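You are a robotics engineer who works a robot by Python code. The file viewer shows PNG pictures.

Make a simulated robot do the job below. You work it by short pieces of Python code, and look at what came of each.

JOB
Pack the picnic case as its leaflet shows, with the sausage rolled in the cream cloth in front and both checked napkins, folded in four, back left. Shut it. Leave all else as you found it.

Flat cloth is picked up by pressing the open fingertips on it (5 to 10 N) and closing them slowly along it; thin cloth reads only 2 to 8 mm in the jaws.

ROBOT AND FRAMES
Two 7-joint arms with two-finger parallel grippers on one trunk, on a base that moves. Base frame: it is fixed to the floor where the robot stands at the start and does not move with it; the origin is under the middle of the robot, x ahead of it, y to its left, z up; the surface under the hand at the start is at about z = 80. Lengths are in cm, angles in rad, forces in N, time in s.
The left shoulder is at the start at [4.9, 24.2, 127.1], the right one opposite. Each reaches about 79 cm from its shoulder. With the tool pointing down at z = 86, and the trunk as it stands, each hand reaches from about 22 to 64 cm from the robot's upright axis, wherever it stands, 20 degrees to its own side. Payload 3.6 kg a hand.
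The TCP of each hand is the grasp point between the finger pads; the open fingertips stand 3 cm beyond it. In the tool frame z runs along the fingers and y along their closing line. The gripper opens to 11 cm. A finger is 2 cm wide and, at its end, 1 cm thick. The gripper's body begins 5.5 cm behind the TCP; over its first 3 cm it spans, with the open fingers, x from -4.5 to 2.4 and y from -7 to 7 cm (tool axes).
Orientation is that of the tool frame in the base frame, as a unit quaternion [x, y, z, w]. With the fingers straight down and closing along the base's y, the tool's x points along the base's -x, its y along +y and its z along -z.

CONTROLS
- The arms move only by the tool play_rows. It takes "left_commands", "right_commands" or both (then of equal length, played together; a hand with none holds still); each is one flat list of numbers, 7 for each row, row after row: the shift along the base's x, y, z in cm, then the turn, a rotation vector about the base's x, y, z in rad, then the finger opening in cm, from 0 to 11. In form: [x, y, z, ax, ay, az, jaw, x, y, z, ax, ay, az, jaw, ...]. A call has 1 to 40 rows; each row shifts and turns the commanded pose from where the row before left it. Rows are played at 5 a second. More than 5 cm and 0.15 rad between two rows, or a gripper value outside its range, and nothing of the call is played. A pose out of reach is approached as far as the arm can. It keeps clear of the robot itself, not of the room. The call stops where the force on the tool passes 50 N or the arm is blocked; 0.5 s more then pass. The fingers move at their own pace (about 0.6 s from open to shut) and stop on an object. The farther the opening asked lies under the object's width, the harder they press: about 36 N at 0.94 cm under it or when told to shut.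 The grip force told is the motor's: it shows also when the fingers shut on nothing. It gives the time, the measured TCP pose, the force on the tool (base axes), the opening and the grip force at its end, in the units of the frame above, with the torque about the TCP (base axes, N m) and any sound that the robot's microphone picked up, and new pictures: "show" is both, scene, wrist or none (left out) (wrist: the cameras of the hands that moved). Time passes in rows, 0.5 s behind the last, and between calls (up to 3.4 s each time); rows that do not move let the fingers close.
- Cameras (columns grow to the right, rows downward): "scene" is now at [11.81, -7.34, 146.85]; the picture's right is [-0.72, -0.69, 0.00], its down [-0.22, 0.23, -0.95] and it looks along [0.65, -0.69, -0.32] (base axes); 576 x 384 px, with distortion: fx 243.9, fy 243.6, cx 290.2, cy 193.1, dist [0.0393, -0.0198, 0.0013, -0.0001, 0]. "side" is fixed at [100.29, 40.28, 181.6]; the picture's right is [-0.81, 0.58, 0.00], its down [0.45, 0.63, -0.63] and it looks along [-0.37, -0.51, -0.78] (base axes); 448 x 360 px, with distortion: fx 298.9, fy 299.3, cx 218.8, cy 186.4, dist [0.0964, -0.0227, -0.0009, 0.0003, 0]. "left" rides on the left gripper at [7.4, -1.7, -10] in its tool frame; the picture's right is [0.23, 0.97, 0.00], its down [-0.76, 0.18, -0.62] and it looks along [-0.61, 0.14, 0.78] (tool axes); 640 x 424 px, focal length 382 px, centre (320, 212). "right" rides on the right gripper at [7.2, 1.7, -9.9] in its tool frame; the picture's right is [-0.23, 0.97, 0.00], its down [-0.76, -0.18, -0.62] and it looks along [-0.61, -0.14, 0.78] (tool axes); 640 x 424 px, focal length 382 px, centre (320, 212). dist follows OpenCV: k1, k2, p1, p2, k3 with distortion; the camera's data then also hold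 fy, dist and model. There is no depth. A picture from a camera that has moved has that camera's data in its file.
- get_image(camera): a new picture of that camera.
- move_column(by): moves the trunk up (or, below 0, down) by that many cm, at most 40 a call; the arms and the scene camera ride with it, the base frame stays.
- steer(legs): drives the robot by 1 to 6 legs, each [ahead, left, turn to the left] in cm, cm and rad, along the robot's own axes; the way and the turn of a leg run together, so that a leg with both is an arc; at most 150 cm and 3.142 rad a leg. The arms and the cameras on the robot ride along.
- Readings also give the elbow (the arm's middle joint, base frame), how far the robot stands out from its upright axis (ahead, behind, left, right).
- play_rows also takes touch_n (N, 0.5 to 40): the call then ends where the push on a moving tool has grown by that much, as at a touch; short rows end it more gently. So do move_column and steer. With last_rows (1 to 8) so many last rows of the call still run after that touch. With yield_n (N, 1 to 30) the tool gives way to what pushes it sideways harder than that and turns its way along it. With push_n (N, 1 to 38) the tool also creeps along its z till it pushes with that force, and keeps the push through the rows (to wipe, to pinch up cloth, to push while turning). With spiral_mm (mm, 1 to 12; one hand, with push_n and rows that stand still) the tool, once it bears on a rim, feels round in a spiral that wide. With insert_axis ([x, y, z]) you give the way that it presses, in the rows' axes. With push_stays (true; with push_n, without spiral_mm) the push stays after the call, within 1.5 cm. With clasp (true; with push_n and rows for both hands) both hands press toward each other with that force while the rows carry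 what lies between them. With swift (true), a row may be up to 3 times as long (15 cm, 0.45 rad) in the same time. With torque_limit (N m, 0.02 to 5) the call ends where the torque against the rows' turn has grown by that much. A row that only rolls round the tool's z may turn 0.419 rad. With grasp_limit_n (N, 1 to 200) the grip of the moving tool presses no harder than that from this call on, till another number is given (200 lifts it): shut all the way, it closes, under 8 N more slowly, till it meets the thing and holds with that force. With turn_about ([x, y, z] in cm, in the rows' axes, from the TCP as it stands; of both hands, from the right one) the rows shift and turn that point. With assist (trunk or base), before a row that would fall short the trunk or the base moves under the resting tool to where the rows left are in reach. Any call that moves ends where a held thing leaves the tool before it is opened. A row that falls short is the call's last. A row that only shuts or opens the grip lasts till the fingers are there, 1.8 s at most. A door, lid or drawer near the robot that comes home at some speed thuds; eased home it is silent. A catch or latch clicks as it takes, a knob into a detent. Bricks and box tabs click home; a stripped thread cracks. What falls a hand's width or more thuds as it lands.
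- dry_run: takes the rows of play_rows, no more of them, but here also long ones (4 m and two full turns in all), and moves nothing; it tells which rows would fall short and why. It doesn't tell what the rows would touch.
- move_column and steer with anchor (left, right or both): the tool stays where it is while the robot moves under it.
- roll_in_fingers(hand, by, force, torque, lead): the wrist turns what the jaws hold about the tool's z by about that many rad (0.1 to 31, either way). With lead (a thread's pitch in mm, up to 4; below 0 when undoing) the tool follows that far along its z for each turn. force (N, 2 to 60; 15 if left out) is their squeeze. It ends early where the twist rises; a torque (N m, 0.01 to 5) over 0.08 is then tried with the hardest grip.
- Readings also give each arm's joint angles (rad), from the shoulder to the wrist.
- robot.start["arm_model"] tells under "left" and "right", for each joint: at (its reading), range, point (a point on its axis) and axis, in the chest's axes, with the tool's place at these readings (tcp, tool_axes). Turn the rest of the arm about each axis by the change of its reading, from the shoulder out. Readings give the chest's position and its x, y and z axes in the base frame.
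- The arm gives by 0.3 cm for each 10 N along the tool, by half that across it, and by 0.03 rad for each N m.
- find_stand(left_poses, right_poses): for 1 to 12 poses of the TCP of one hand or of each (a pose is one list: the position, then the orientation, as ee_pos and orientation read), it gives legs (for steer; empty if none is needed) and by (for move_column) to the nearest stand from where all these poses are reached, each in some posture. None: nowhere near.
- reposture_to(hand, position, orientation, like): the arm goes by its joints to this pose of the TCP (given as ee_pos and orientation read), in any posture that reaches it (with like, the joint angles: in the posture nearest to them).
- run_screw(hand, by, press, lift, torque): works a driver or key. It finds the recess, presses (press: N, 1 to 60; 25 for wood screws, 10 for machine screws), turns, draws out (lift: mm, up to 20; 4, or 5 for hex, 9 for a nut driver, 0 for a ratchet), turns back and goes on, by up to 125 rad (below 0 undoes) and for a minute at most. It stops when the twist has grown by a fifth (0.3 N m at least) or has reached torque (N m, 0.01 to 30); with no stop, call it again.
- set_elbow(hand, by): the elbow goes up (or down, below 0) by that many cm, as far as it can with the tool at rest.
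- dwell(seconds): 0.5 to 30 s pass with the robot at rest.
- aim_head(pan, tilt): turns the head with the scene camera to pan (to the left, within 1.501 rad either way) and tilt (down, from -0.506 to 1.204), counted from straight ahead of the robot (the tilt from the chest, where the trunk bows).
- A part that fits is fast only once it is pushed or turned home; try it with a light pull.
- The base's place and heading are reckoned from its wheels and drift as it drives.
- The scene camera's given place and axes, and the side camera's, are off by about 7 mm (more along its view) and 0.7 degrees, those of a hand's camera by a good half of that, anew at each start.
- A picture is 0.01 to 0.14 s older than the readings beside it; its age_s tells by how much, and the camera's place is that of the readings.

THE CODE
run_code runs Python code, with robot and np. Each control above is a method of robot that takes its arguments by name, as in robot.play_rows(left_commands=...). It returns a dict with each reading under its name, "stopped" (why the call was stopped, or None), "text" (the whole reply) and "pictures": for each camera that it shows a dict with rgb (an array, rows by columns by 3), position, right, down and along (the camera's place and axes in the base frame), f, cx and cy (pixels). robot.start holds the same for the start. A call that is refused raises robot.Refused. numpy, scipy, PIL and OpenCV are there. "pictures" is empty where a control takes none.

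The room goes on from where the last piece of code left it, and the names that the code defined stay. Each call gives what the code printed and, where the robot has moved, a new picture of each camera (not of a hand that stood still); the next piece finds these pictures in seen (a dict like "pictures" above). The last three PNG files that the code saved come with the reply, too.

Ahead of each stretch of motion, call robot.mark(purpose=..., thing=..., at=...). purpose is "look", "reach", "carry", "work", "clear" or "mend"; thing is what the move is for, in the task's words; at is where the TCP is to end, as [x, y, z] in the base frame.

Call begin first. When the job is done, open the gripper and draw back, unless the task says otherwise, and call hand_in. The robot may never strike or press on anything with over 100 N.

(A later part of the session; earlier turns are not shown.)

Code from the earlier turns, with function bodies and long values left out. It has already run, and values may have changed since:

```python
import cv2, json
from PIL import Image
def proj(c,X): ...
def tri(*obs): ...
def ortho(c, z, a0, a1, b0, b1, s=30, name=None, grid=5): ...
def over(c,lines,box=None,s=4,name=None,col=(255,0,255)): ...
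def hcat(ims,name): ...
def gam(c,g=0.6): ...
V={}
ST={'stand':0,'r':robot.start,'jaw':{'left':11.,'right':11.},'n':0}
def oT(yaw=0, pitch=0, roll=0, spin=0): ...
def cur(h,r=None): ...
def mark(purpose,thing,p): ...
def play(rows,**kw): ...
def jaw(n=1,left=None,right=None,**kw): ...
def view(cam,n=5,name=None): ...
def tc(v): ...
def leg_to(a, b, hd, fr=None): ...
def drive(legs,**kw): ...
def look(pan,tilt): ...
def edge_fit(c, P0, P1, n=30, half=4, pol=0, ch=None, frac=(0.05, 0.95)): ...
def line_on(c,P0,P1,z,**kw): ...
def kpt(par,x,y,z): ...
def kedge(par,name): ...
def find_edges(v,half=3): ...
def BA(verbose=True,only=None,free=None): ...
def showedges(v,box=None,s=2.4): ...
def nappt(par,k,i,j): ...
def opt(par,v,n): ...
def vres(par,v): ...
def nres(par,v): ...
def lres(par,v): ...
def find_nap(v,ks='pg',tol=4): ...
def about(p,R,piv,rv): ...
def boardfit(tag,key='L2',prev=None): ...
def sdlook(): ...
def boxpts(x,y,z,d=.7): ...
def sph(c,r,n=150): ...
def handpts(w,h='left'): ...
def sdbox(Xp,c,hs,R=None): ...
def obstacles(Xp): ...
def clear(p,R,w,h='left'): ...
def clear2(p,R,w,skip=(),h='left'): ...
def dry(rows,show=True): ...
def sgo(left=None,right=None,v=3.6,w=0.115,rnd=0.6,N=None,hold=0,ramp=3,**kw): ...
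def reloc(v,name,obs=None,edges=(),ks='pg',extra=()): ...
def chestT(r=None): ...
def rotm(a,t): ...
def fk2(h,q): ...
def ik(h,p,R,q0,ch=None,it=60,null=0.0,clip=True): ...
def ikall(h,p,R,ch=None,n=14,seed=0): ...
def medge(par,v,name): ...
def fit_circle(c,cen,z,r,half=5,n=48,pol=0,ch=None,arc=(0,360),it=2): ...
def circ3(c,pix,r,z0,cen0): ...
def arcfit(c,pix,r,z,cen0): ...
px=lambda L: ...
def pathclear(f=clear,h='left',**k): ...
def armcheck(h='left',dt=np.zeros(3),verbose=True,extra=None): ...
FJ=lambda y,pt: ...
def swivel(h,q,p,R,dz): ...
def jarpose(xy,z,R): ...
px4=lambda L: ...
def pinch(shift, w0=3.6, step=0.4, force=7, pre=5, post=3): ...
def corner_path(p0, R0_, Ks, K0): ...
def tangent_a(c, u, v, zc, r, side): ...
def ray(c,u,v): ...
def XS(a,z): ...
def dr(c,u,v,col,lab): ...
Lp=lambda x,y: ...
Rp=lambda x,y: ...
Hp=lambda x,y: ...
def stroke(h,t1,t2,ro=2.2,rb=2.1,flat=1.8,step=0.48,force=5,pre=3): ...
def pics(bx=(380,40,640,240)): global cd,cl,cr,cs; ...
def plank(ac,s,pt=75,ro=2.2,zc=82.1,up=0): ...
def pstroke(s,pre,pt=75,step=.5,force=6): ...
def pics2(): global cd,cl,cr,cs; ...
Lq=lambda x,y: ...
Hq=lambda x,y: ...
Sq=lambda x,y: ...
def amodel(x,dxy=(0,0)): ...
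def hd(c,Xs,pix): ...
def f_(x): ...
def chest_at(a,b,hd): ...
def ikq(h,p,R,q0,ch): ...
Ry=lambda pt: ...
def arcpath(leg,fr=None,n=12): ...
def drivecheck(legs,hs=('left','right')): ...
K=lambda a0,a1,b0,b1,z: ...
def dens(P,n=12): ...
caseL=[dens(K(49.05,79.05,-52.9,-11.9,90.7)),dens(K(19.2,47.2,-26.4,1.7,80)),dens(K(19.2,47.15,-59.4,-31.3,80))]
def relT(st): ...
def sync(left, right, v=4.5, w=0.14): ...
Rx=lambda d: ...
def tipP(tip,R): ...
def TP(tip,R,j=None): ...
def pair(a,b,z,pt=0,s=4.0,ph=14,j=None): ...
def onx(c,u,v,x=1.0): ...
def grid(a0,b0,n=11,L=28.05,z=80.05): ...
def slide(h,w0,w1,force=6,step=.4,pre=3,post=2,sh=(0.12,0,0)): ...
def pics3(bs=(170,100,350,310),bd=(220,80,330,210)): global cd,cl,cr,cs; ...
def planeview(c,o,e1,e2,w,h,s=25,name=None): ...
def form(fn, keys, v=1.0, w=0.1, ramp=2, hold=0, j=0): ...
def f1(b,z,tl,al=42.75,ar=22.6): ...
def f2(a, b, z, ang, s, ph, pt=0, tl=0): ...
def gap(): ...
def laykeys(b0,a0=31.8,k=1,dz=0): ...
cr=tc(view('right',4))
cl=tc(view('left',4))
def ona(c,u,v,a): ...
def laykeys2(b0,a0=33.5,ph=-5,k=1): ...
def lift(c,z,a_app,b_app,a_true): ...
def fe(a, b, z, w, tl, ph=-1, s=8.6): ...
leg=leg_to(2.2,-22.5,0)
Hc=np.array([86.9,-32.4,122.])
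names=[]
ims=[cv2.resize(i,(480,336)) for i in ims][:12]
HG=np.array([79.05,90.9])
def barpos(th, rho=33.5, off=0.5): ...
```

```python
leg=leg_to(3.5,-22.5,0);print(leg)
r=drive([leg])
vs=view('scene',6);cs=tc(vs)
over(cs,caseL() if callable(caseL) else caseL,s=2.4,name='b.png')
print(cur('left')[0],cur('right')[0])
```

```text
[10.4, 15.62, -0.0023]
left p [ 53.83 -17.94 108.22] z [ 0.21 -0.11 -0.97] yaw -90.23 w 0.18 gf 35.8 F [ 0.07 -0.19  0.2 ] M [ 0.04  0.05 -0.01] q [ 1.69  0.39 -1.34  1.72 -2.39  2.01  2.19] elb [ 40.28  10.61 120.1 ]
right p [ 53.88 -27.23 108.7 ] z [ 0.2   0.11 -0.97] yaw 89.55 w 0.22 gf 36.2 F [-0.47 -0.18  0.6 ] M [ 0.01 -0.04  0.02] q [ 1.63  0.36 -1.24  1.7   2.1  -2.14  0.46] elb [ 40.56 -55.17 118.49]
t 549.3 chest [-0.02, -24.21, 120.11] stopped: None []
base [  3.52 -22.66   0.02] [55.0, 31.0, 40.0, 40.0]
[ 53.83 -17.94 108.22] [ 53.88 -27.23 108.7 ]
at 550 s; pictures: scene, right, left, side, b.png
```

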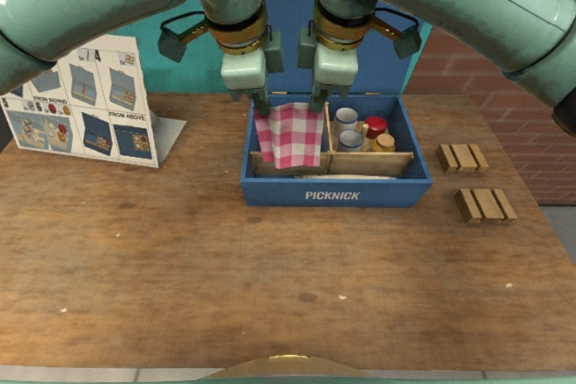

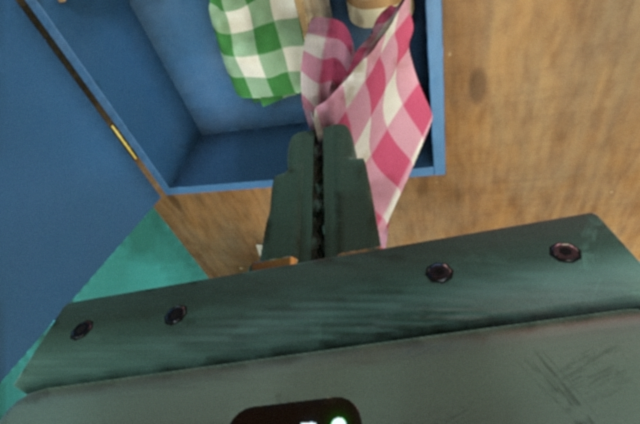

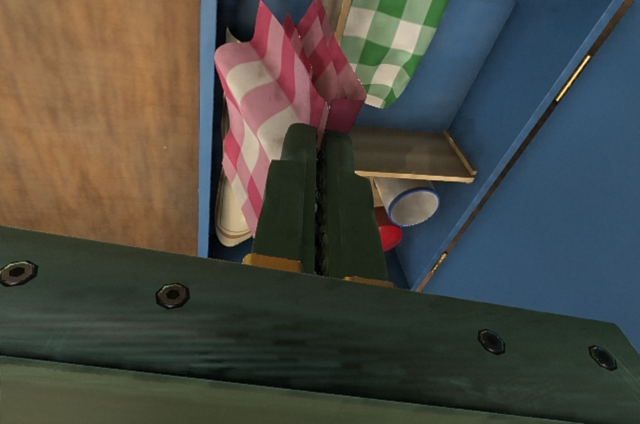

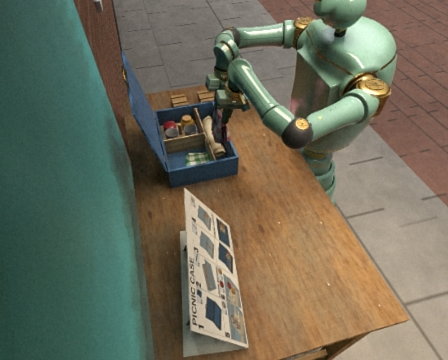

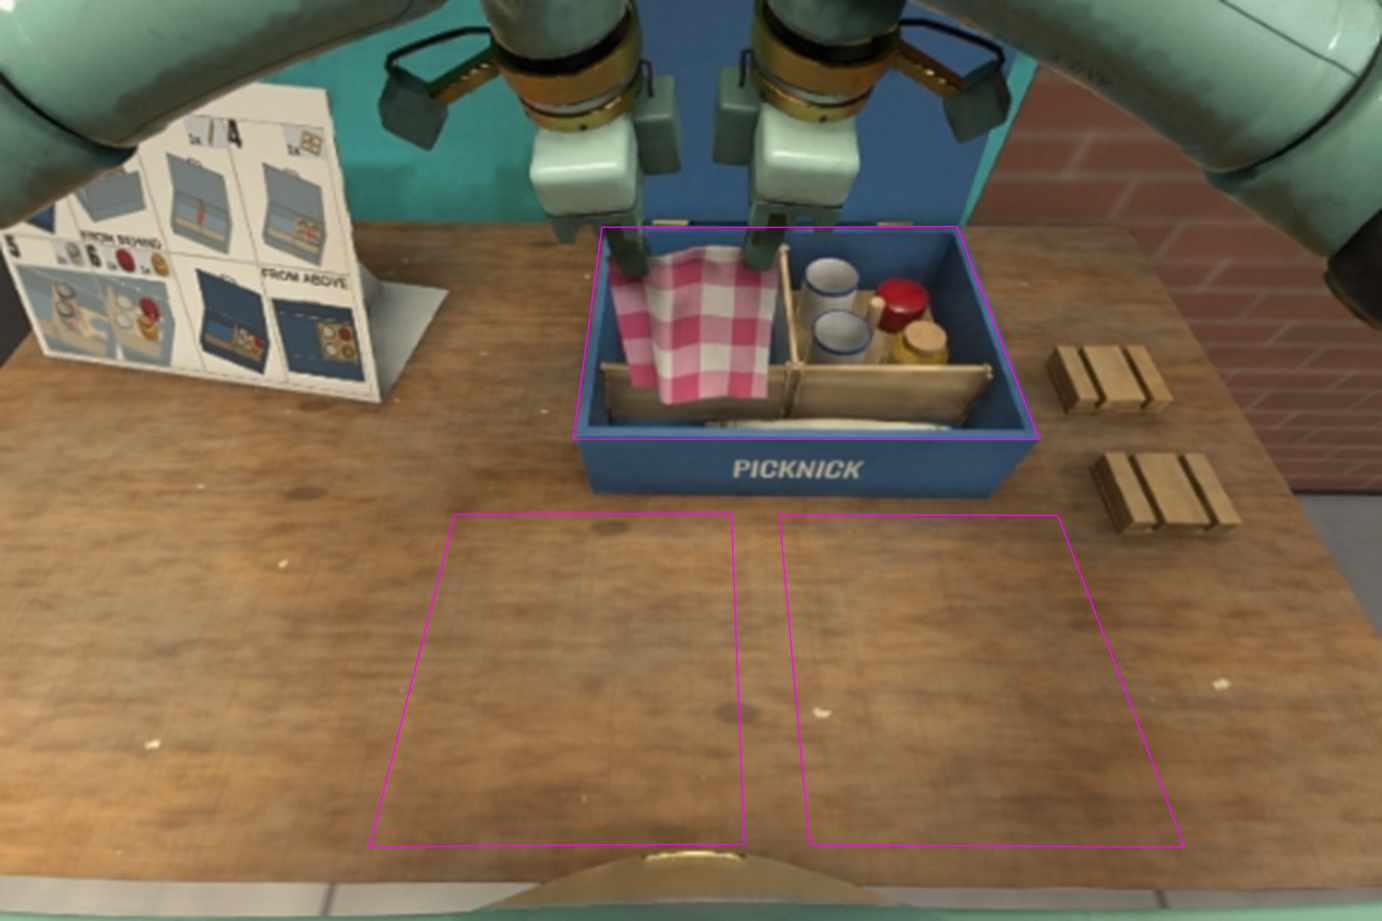

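```python
reloc(vs,'H34',{'kFLt':(575/2.4,437/2.4),'kFRt':(1039/2.4,439/2.4),'kFLb':(593/2.4,492/2.4),'kFRb':(990/2.4,497/2.4)},V['H32']['edges'],ks='')
pics3((230,80,350,190),(190,80,270,170))
L=ortho(cl,89.4,54,82,-38,-10,s=26,grid=2);Rr=ortho(cr,90.7,54,82,-36,-8,s=26,grid=2)
hcat([L,Rr],'b.png')
pl,pr=cur('left')[0],cur('right')[0];print(pl,pr)
BC=-22.45
keys=[(54.45,(pl[1]+pr[1])/2,105.5,90,4.3,6,12),(66,BC,105.5,90,4.3,6,27),(74.4,BC,103,90,4.3,6,34),(76.2,BC,97,90,4.3,6,34)]
rows=form(f2,keys,v=2.0,w=.07,ramp=3,j=0)
print(dry(rows),len(rows['left']),gap().min(),pathclear(h='left'),pathclear(h='right',a=('right',)))
```

```text
cost 5.0
('D', 8) [ 0.3  -0.08] 2.15
H34  rms 0.72 [] oF:-0.2 bF:0.1 iF:0.0
{} base [  3.36 -22.72   0.26]
[ 53.65 -17.78 108.22] [ 53.74 -27.07 108.7 ]
dry(16): every row is in reach
True 16 1.5 (3.4, 'fin', 'lid') (3.6, 'fin', 'lid')
at 550 s; pictures: scene, side, s.png, b.png
```

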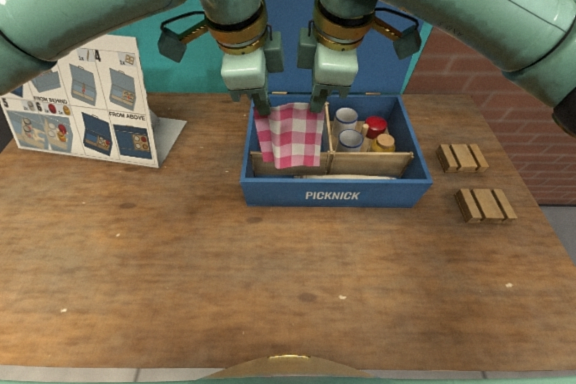

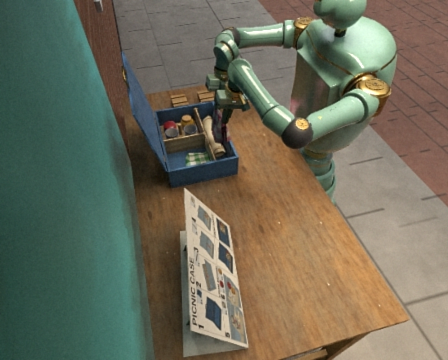

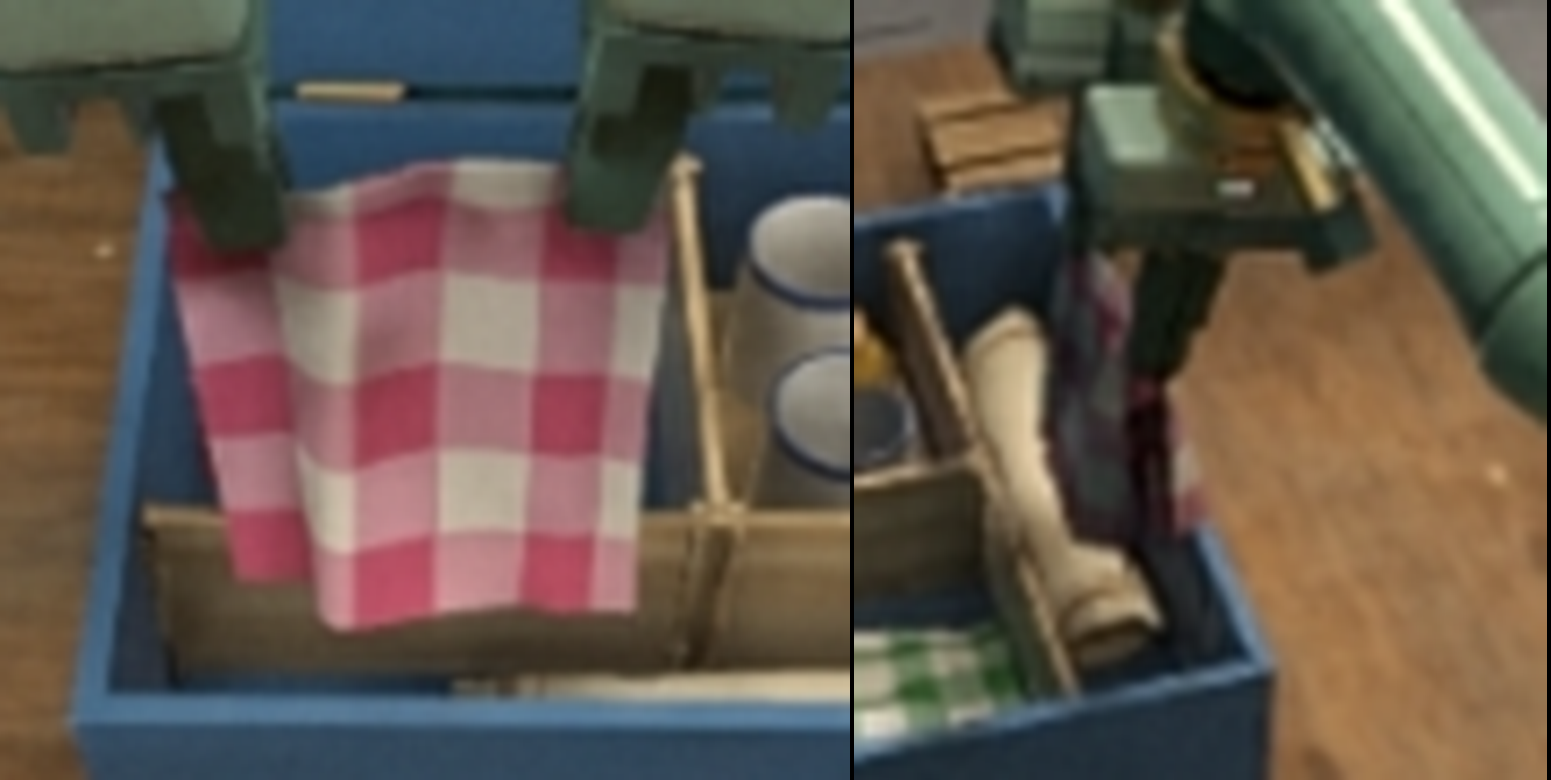

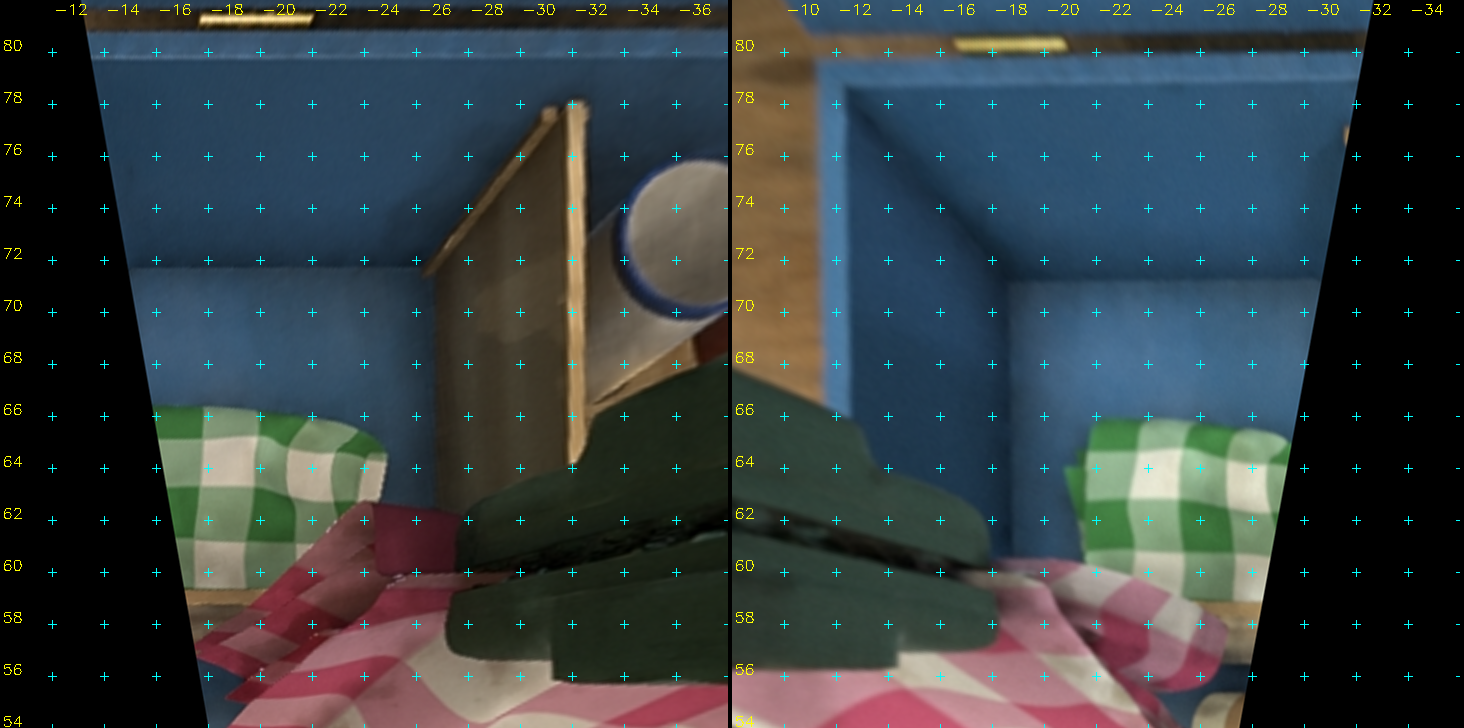

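```python
BC=-22.3
keys=[(54.3,(pl[1]+pr[1])/2,105.5,90,4.3,6,12),(66,BC,105.5,90,4.3,6,27),(74.2,BC,103,90,4.3,6,34),(76.0,BC,97,90,4.3,6,34)]
rows=form(f2,keys,v=1.8,w=.07,ramp=3,j=0)
assert dry(rows)
mark('carry','pink checked napkin',[62.5,-17.8,86.5])
r=play(rows)
pics3((250,60,340,170),(165,110,235,180))
hcat([over(gam(cl,.7),[],box=(170,0,470,200),s=2.6),over(gam(cr,.7),[],box=(170,0,470,200),s=2.6)],'b.png')
```

```text
dry(18): every row is in reach
left p [ 74.29 -17.74  99.26] z [ 0.56 -0.1  -0.82] yaw -90.14 w 0.18 gf 36.2 F [-0.06 -0.13  0.1 ] M [0.05 0.09 0.  ] q [ 1.52  0.11 -1.37  0.91 -2.55  1.31  2.02] elb [ 41.05   2.23 114.8 ]
right p [ 74.33 -26.91  99.85] z [ 0.55  0.1  -0.83] yaw 90.36 w 0.22 gf 36.2 F [-1.34  0.12  0.6 ] M [-0.02 -0.07 -0.02] q [ 1.44  0.08 -1.14  0.9   1.19 -1.43 -0.42] elb [ 40.91 -46.45 112.91]
t 553.9 chest [-0.02, -24.23, 120.09] stopped: None ["left joints allow a turn about the tool's z of: [5.236, -1.047]", "right joints allow a turn about the tool's z of: [3.84, -2.618]"]
at 554 s; pictures: scene, right, left, side, s.png, b.png
```

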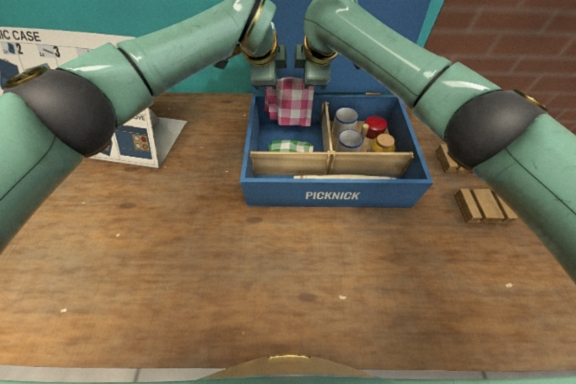

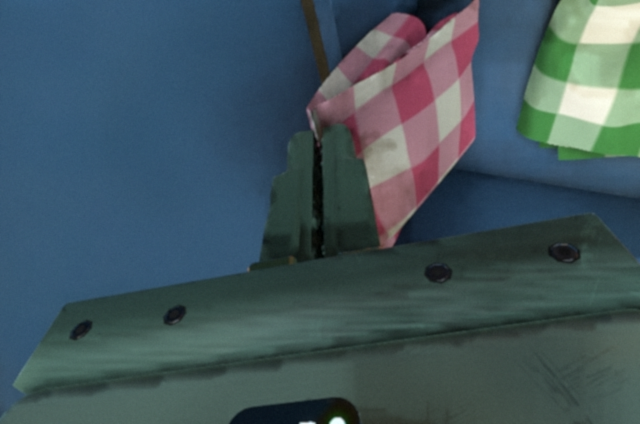

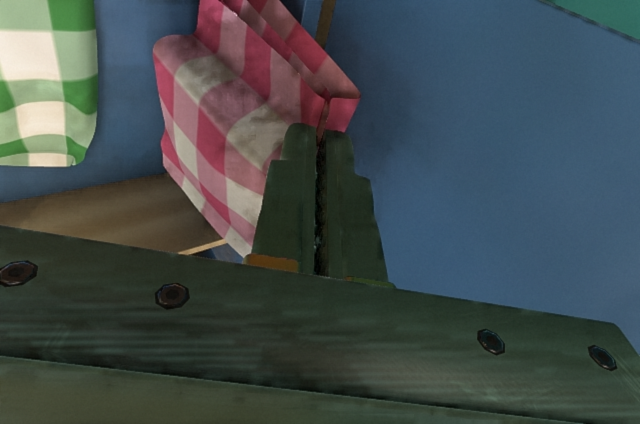

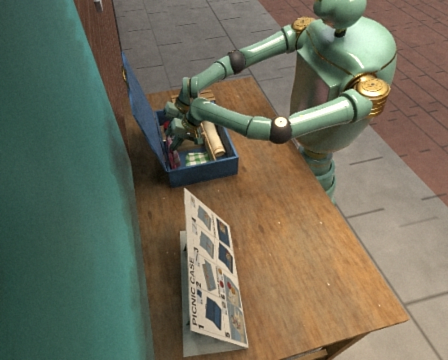

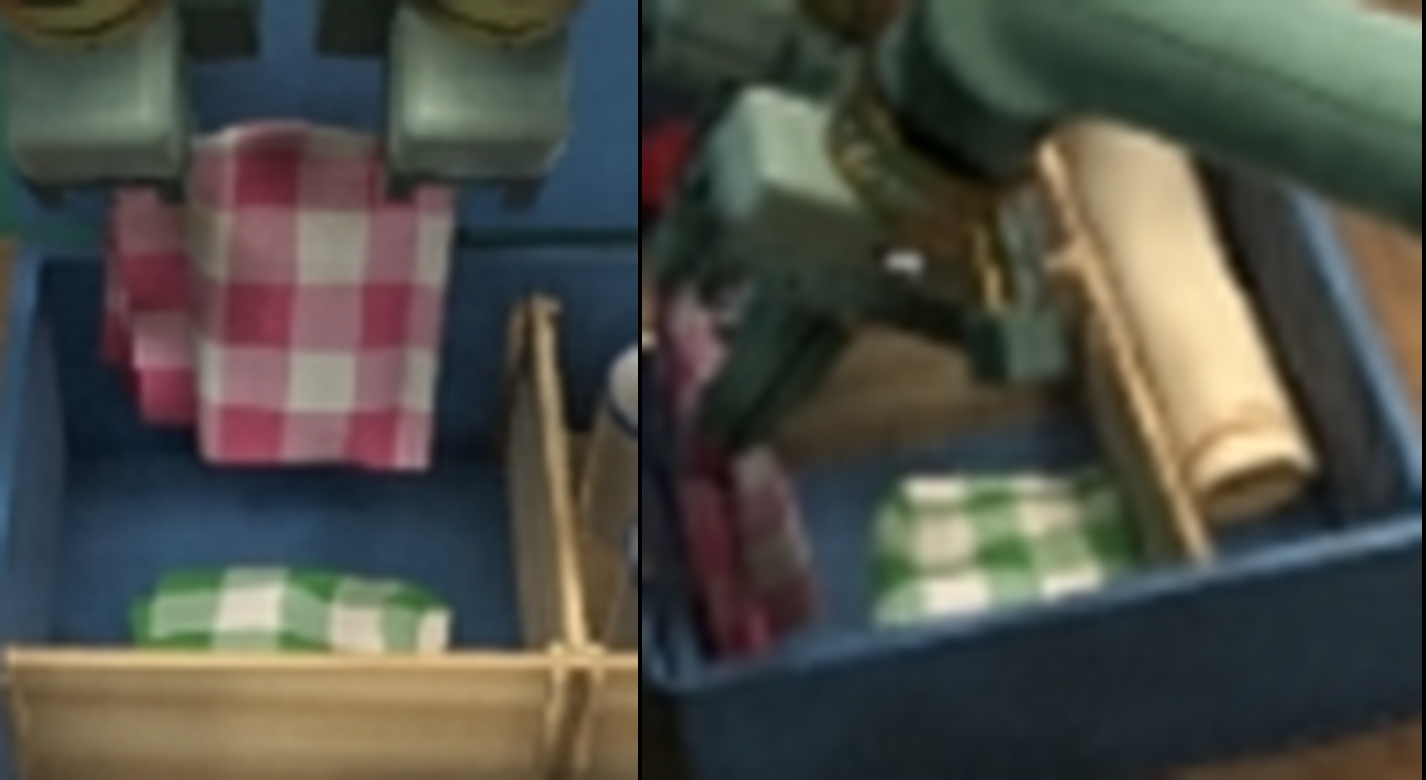

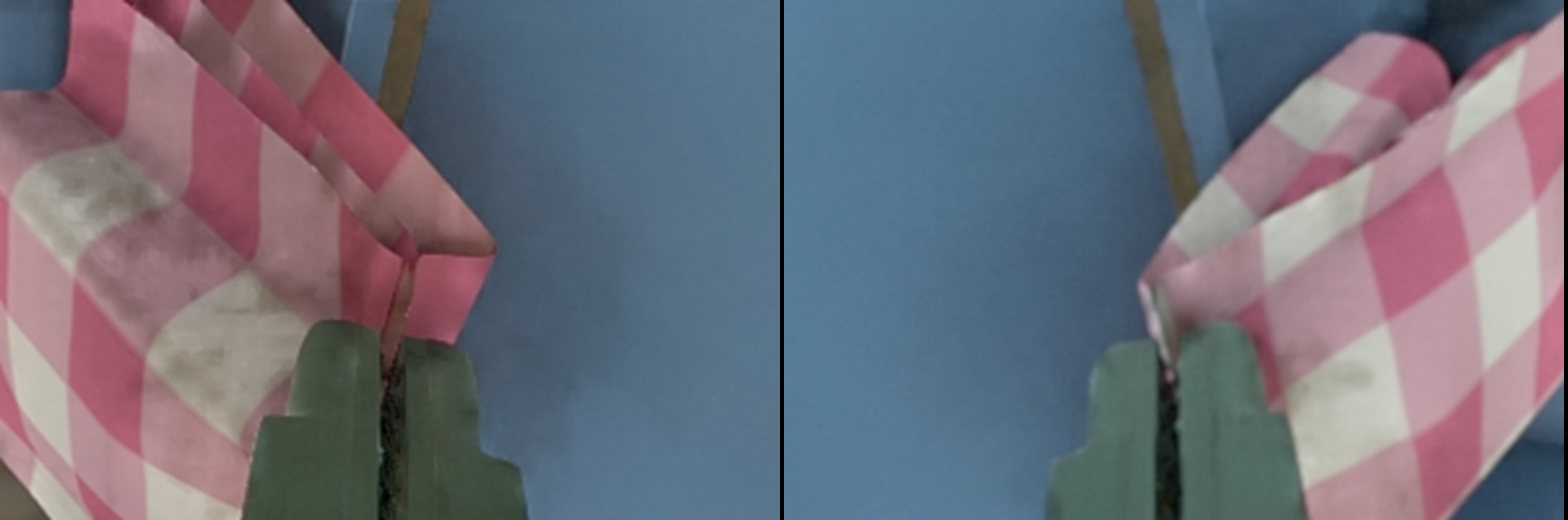

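```python
print(tri((cs,280.0,125.1),(cl,155,46),(cr,476,138)))
print(tri((cs,310.3,126.0),(cl,163,168)))
print(tri((cs,250+290/7.09,60+464/7.09),(cl,160,110)))
for c,nm in((cl,'l'),(cr,'r')):
    print(nm,c['position'].round(1))
L=ortho(cl,85,62,82,-34,-12,s=32,grid=2);Rr=ortho(cr,85.4,62,82,-34,-12,s=32,grid=2)
hcat([L,Rr],'b.png')
```

```text
(array([ 73.23, -19.37,  85.12]), [0.37, 0.12, 0.29])
(array([ 73.51, -28.36,  84.25]), [0.07, 0.07])
(array([ 73.2 , -22.95,  85.  ]), [0.22, 0.22])
l [ 67.9  -9.7 106.1]
r [ 67.4 -35.7 107.3]
at 554 s; pictures: b.png
```

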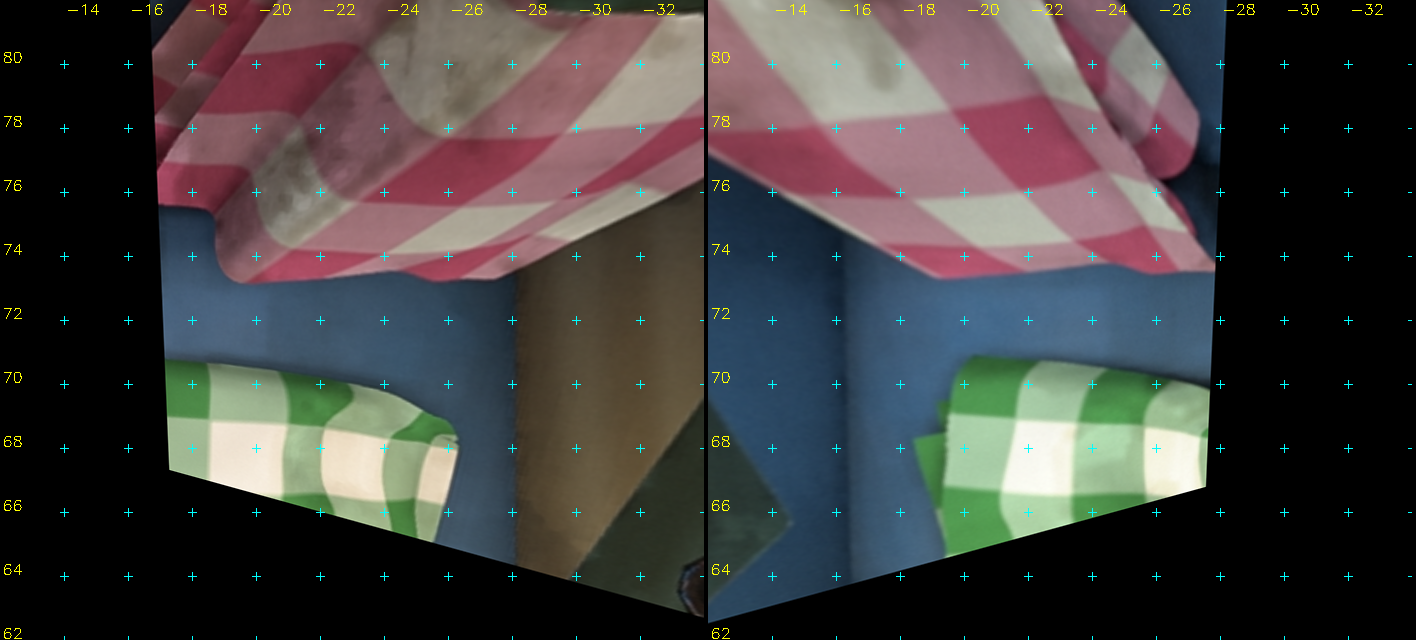

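```python
K=[(76,97,34),(76.1,93.9,34),(75.3,92.7,33),(72.6,92.2,30),(69.8,91.0,26),(66.9,88.8,20),(64.3,86.2,12),(62.5,84.0,5)]
keys=[(a,BC,z,90,4.3,6,pt) for a,z,pt in K]
rows=form(f2,keys,v=.9,w=.05,ramp=2,j=0)
ok=dry(rows);print(len(rows['left']),gap().min(),pathclear(h='left'),pathclear(h='right',a=('right',)),pathclear(h='left',w=1.9))
if ok:
    r=play(rows,touch_n=6)
    pics3((250,90,340,200),(165,110,235,180))
    hcat([over(gam(cl,.7),[],box=(120,0,620,280),s=1.55),over(gam(cr,.7),[],box=(20,0,520,280),s=1.55)],'b.png')
```

```text
dry(24): every row is in reach
24 1.4 (1.4, 'fin', 'div') (1.5, 'fin', 'div') (0.5, 'fin', 'div')
left p [ 62.28 -17.64  86.92] z [ 0.08 -0.11 -0.99] yaw -89.79 w 0.18 gf 36.1 F [ 0.13 -0.06  0.3 ] M [ 0.03 -0.01 -0.01] q [ 1.39  0.17 -1.48  1.02 -2.3   1.55  1.97] elb [ 39.81   3.98 110.5 ]
right p [ 62.19 -26.9   87.31] z [ 0.09  0.1  -0.99] yaw 89.99 w 0.22 gf 35.9 F [-0.37 -0.15  0.6 ] M [ 0.01 -0.05  0.01] q [ 1.23  0.13 -1.14  1.04  1.54 -1.78 -0.22] elb [ 38.75 -48.04 106.61]
t 562.5 chest [-0.05, -24.22, 120.15] stopped: None ["left joints allow a turn about the tool's z of: [5.061, -1.222]", "right joints allow a turn about the tool's z of: [3.142, -2.793]"]
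at 563 s; pictures: scene, right, left, side, s.png, b.png
```

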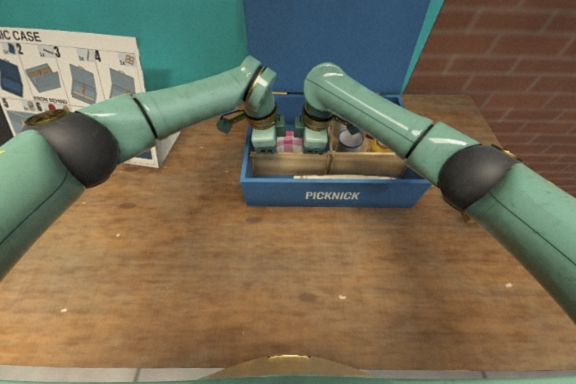

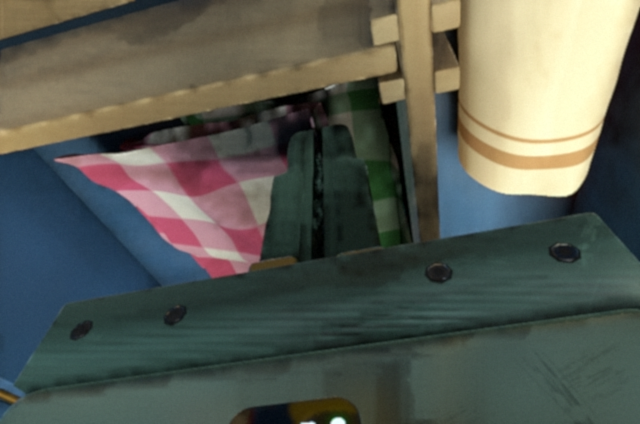

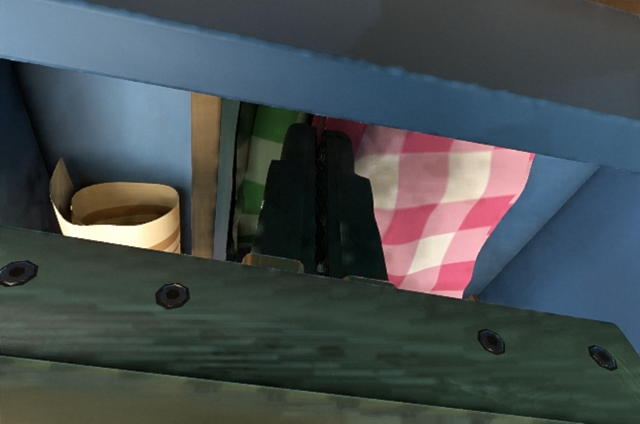

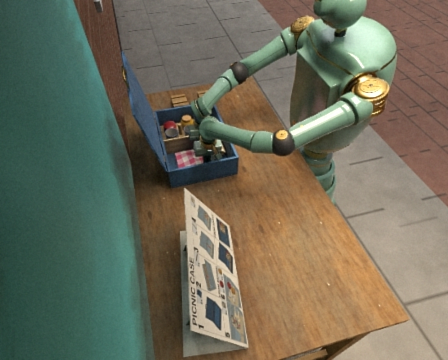

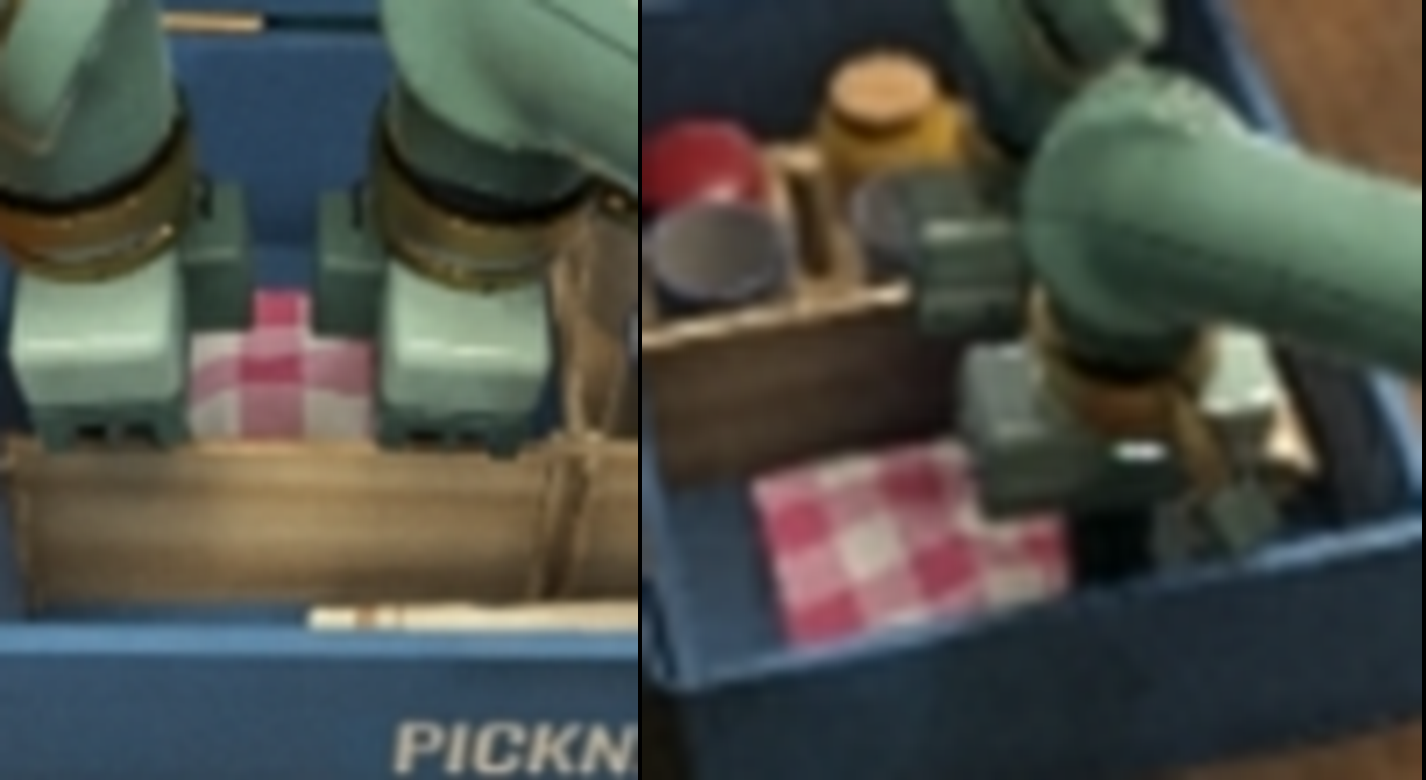

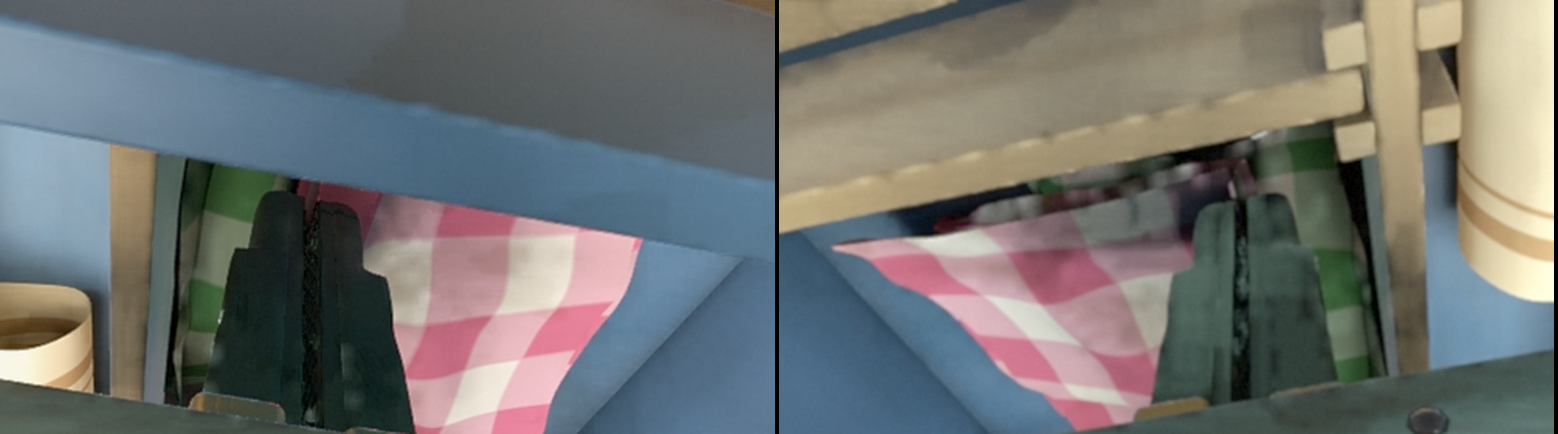

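```python
cr=tc(view('right',8));cd=tc(view('side',10))
a=over(gam(cr,.45),[],box=(40,70,400,200),s=4)
Rr=ortho(gam(cr,.45),81.6,58,78,-31,-21,s=36,grid=2)
Image.fromarray(a).save('a.png')
hcat([Rr,ortho(gam(cd,.7),82.5,58,79,-33,-12,s=34,grid=2)],'b.png');print(cr['position'])
```

```text
[ 59.58 -35.72  97.2 ]
at 563 s; pictures: a.png, b.png
```

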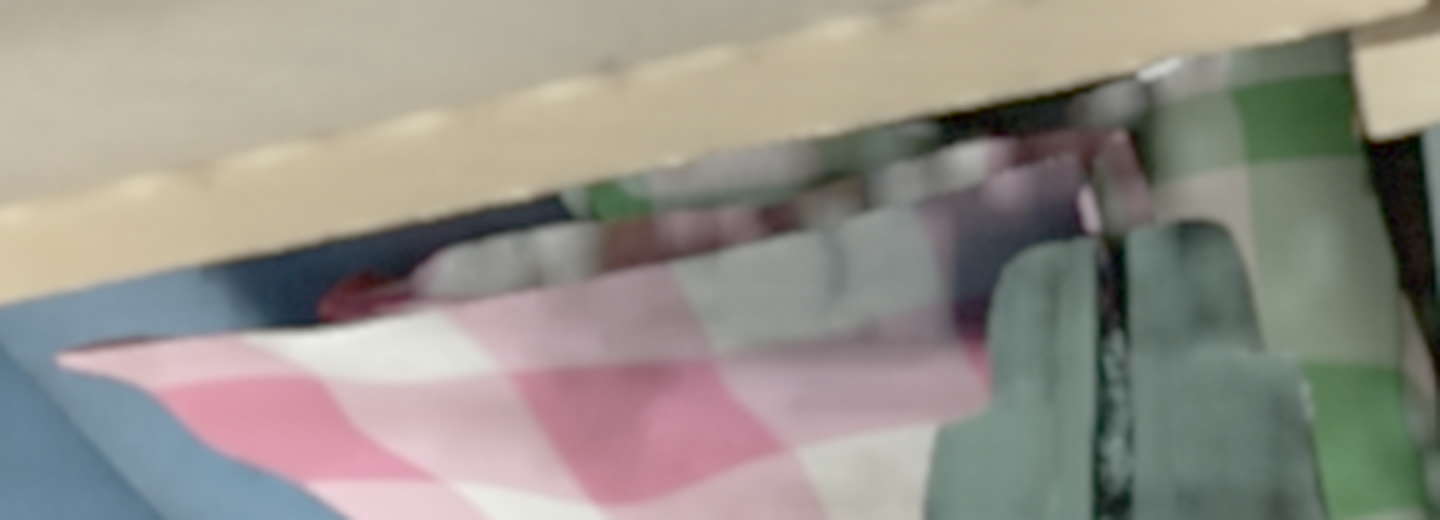

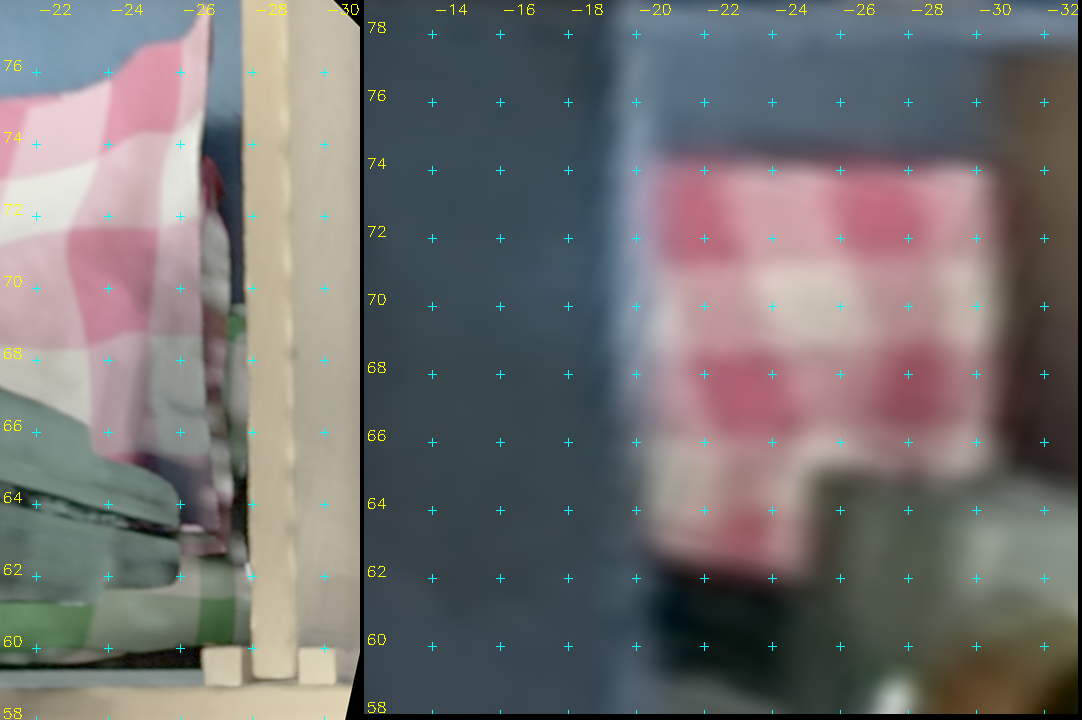

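```python
mark('clear','pink checked napkin',[63,-17.5,99])
jaw(2,left=1.7,right=1.7)
keys=[(62.5,BC,84.0,90,4.3,6,5),(62.6,BC,87,90,4.35,6,4),(63.2,BC,92,90,4.6,5,4),(64,BC,96.5,90,5.5,4,8)]
rows=form(f2,keys,v=1.7,w=.05,ramp=3,j=1.7)
ok=dry(rows);print(len(rows['left']),gap().min(),pathclear(h='left'),pathclear(h='right',a=('right',)))
if ok:
    r=play(rows)
    pics3((245,90,340,190),(165,120,235,185))
    hcat([over(gam(cl,.7),[],box=(200,0,560,240),s=2.15),over(gam(cr,.7),[],box=(80,0,440,240),s=2.15)],'b.png')
```

```text
left p [ 62.27 -17.65  86.89] z [ 0.08 -0.11 -0.99] yaw -89.63 w 1.69 gf 0.1 F [0.19 0.07 0.1 ] M [-0.    0.03 -0.01] q [ 1.39  0.17 -1.48  1.02 -2.3   1.55  1.96] elb [ 39.81   3.98 110.5 ]
right p [ 62.18 -26.91  87.34] z [ 0.09  0.1  -0.99] yaw 89.99 w 1.69 gf 0.0 F [-0.63 -0.03  0.5 ] M [-0.   -0.08  0.  ] q [ 1.23  0.13 -1.14  1.04  1.54 -1.78 -0.22] elb [ 38.63 -48.07 106.6 ]
t 563.4 chest [-0.04, -24.23, 120.15] stopped: None ['left_mean force: [0.09, -0.1, 0.24]', 'right_mean force: [-0.49, 0.12, 0.42]', "left joints allow a turn about the tool's z of: [5.061, -1.222]", "right joints allow a turn about the tool's z of: [3.142, -2.793]"]
dry(11): every row is in reach
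11 1.5 (0.6, 'fin', 'div') (0.5, 'fin', 'div')
left p [ 63.59 -16.69  99.31] z [ 0.14 -0.07 -0.99] yaw -90.44 w 1.69 gf 0.1 F [0.02 0.22 0.  ] M [-0.04  0.01 -0.01] q [ 1.63  0.22 -1.5   1.16 -2.27  1.75  1.94] elb [ 41.06   5.78 117.82]
right p [ 63.63 -28.03  99.82] z [ 0.14  0.07 -0.99] yaw 89.81 w 1.69 gf 0.1 F [-0.56  0.32  0.5 ] M [-0.07 -0.06  0.  ] q [ 1.43  0.16 -1.11  1.15  1.78 -2.06 -0.02] elb [ 40.73 -49.29 112.7 ]
t 566.3 chest [-0.04, -24.23, 120.15] stopped: None ["left joints allow a turn about the tool's z of: [5.061, -1.222]", "right joints allow a turn about the tool's z of: [3.142, -2.967]"]
at 566 s; pictures: scene, right, left, side, s.png, b.png
```

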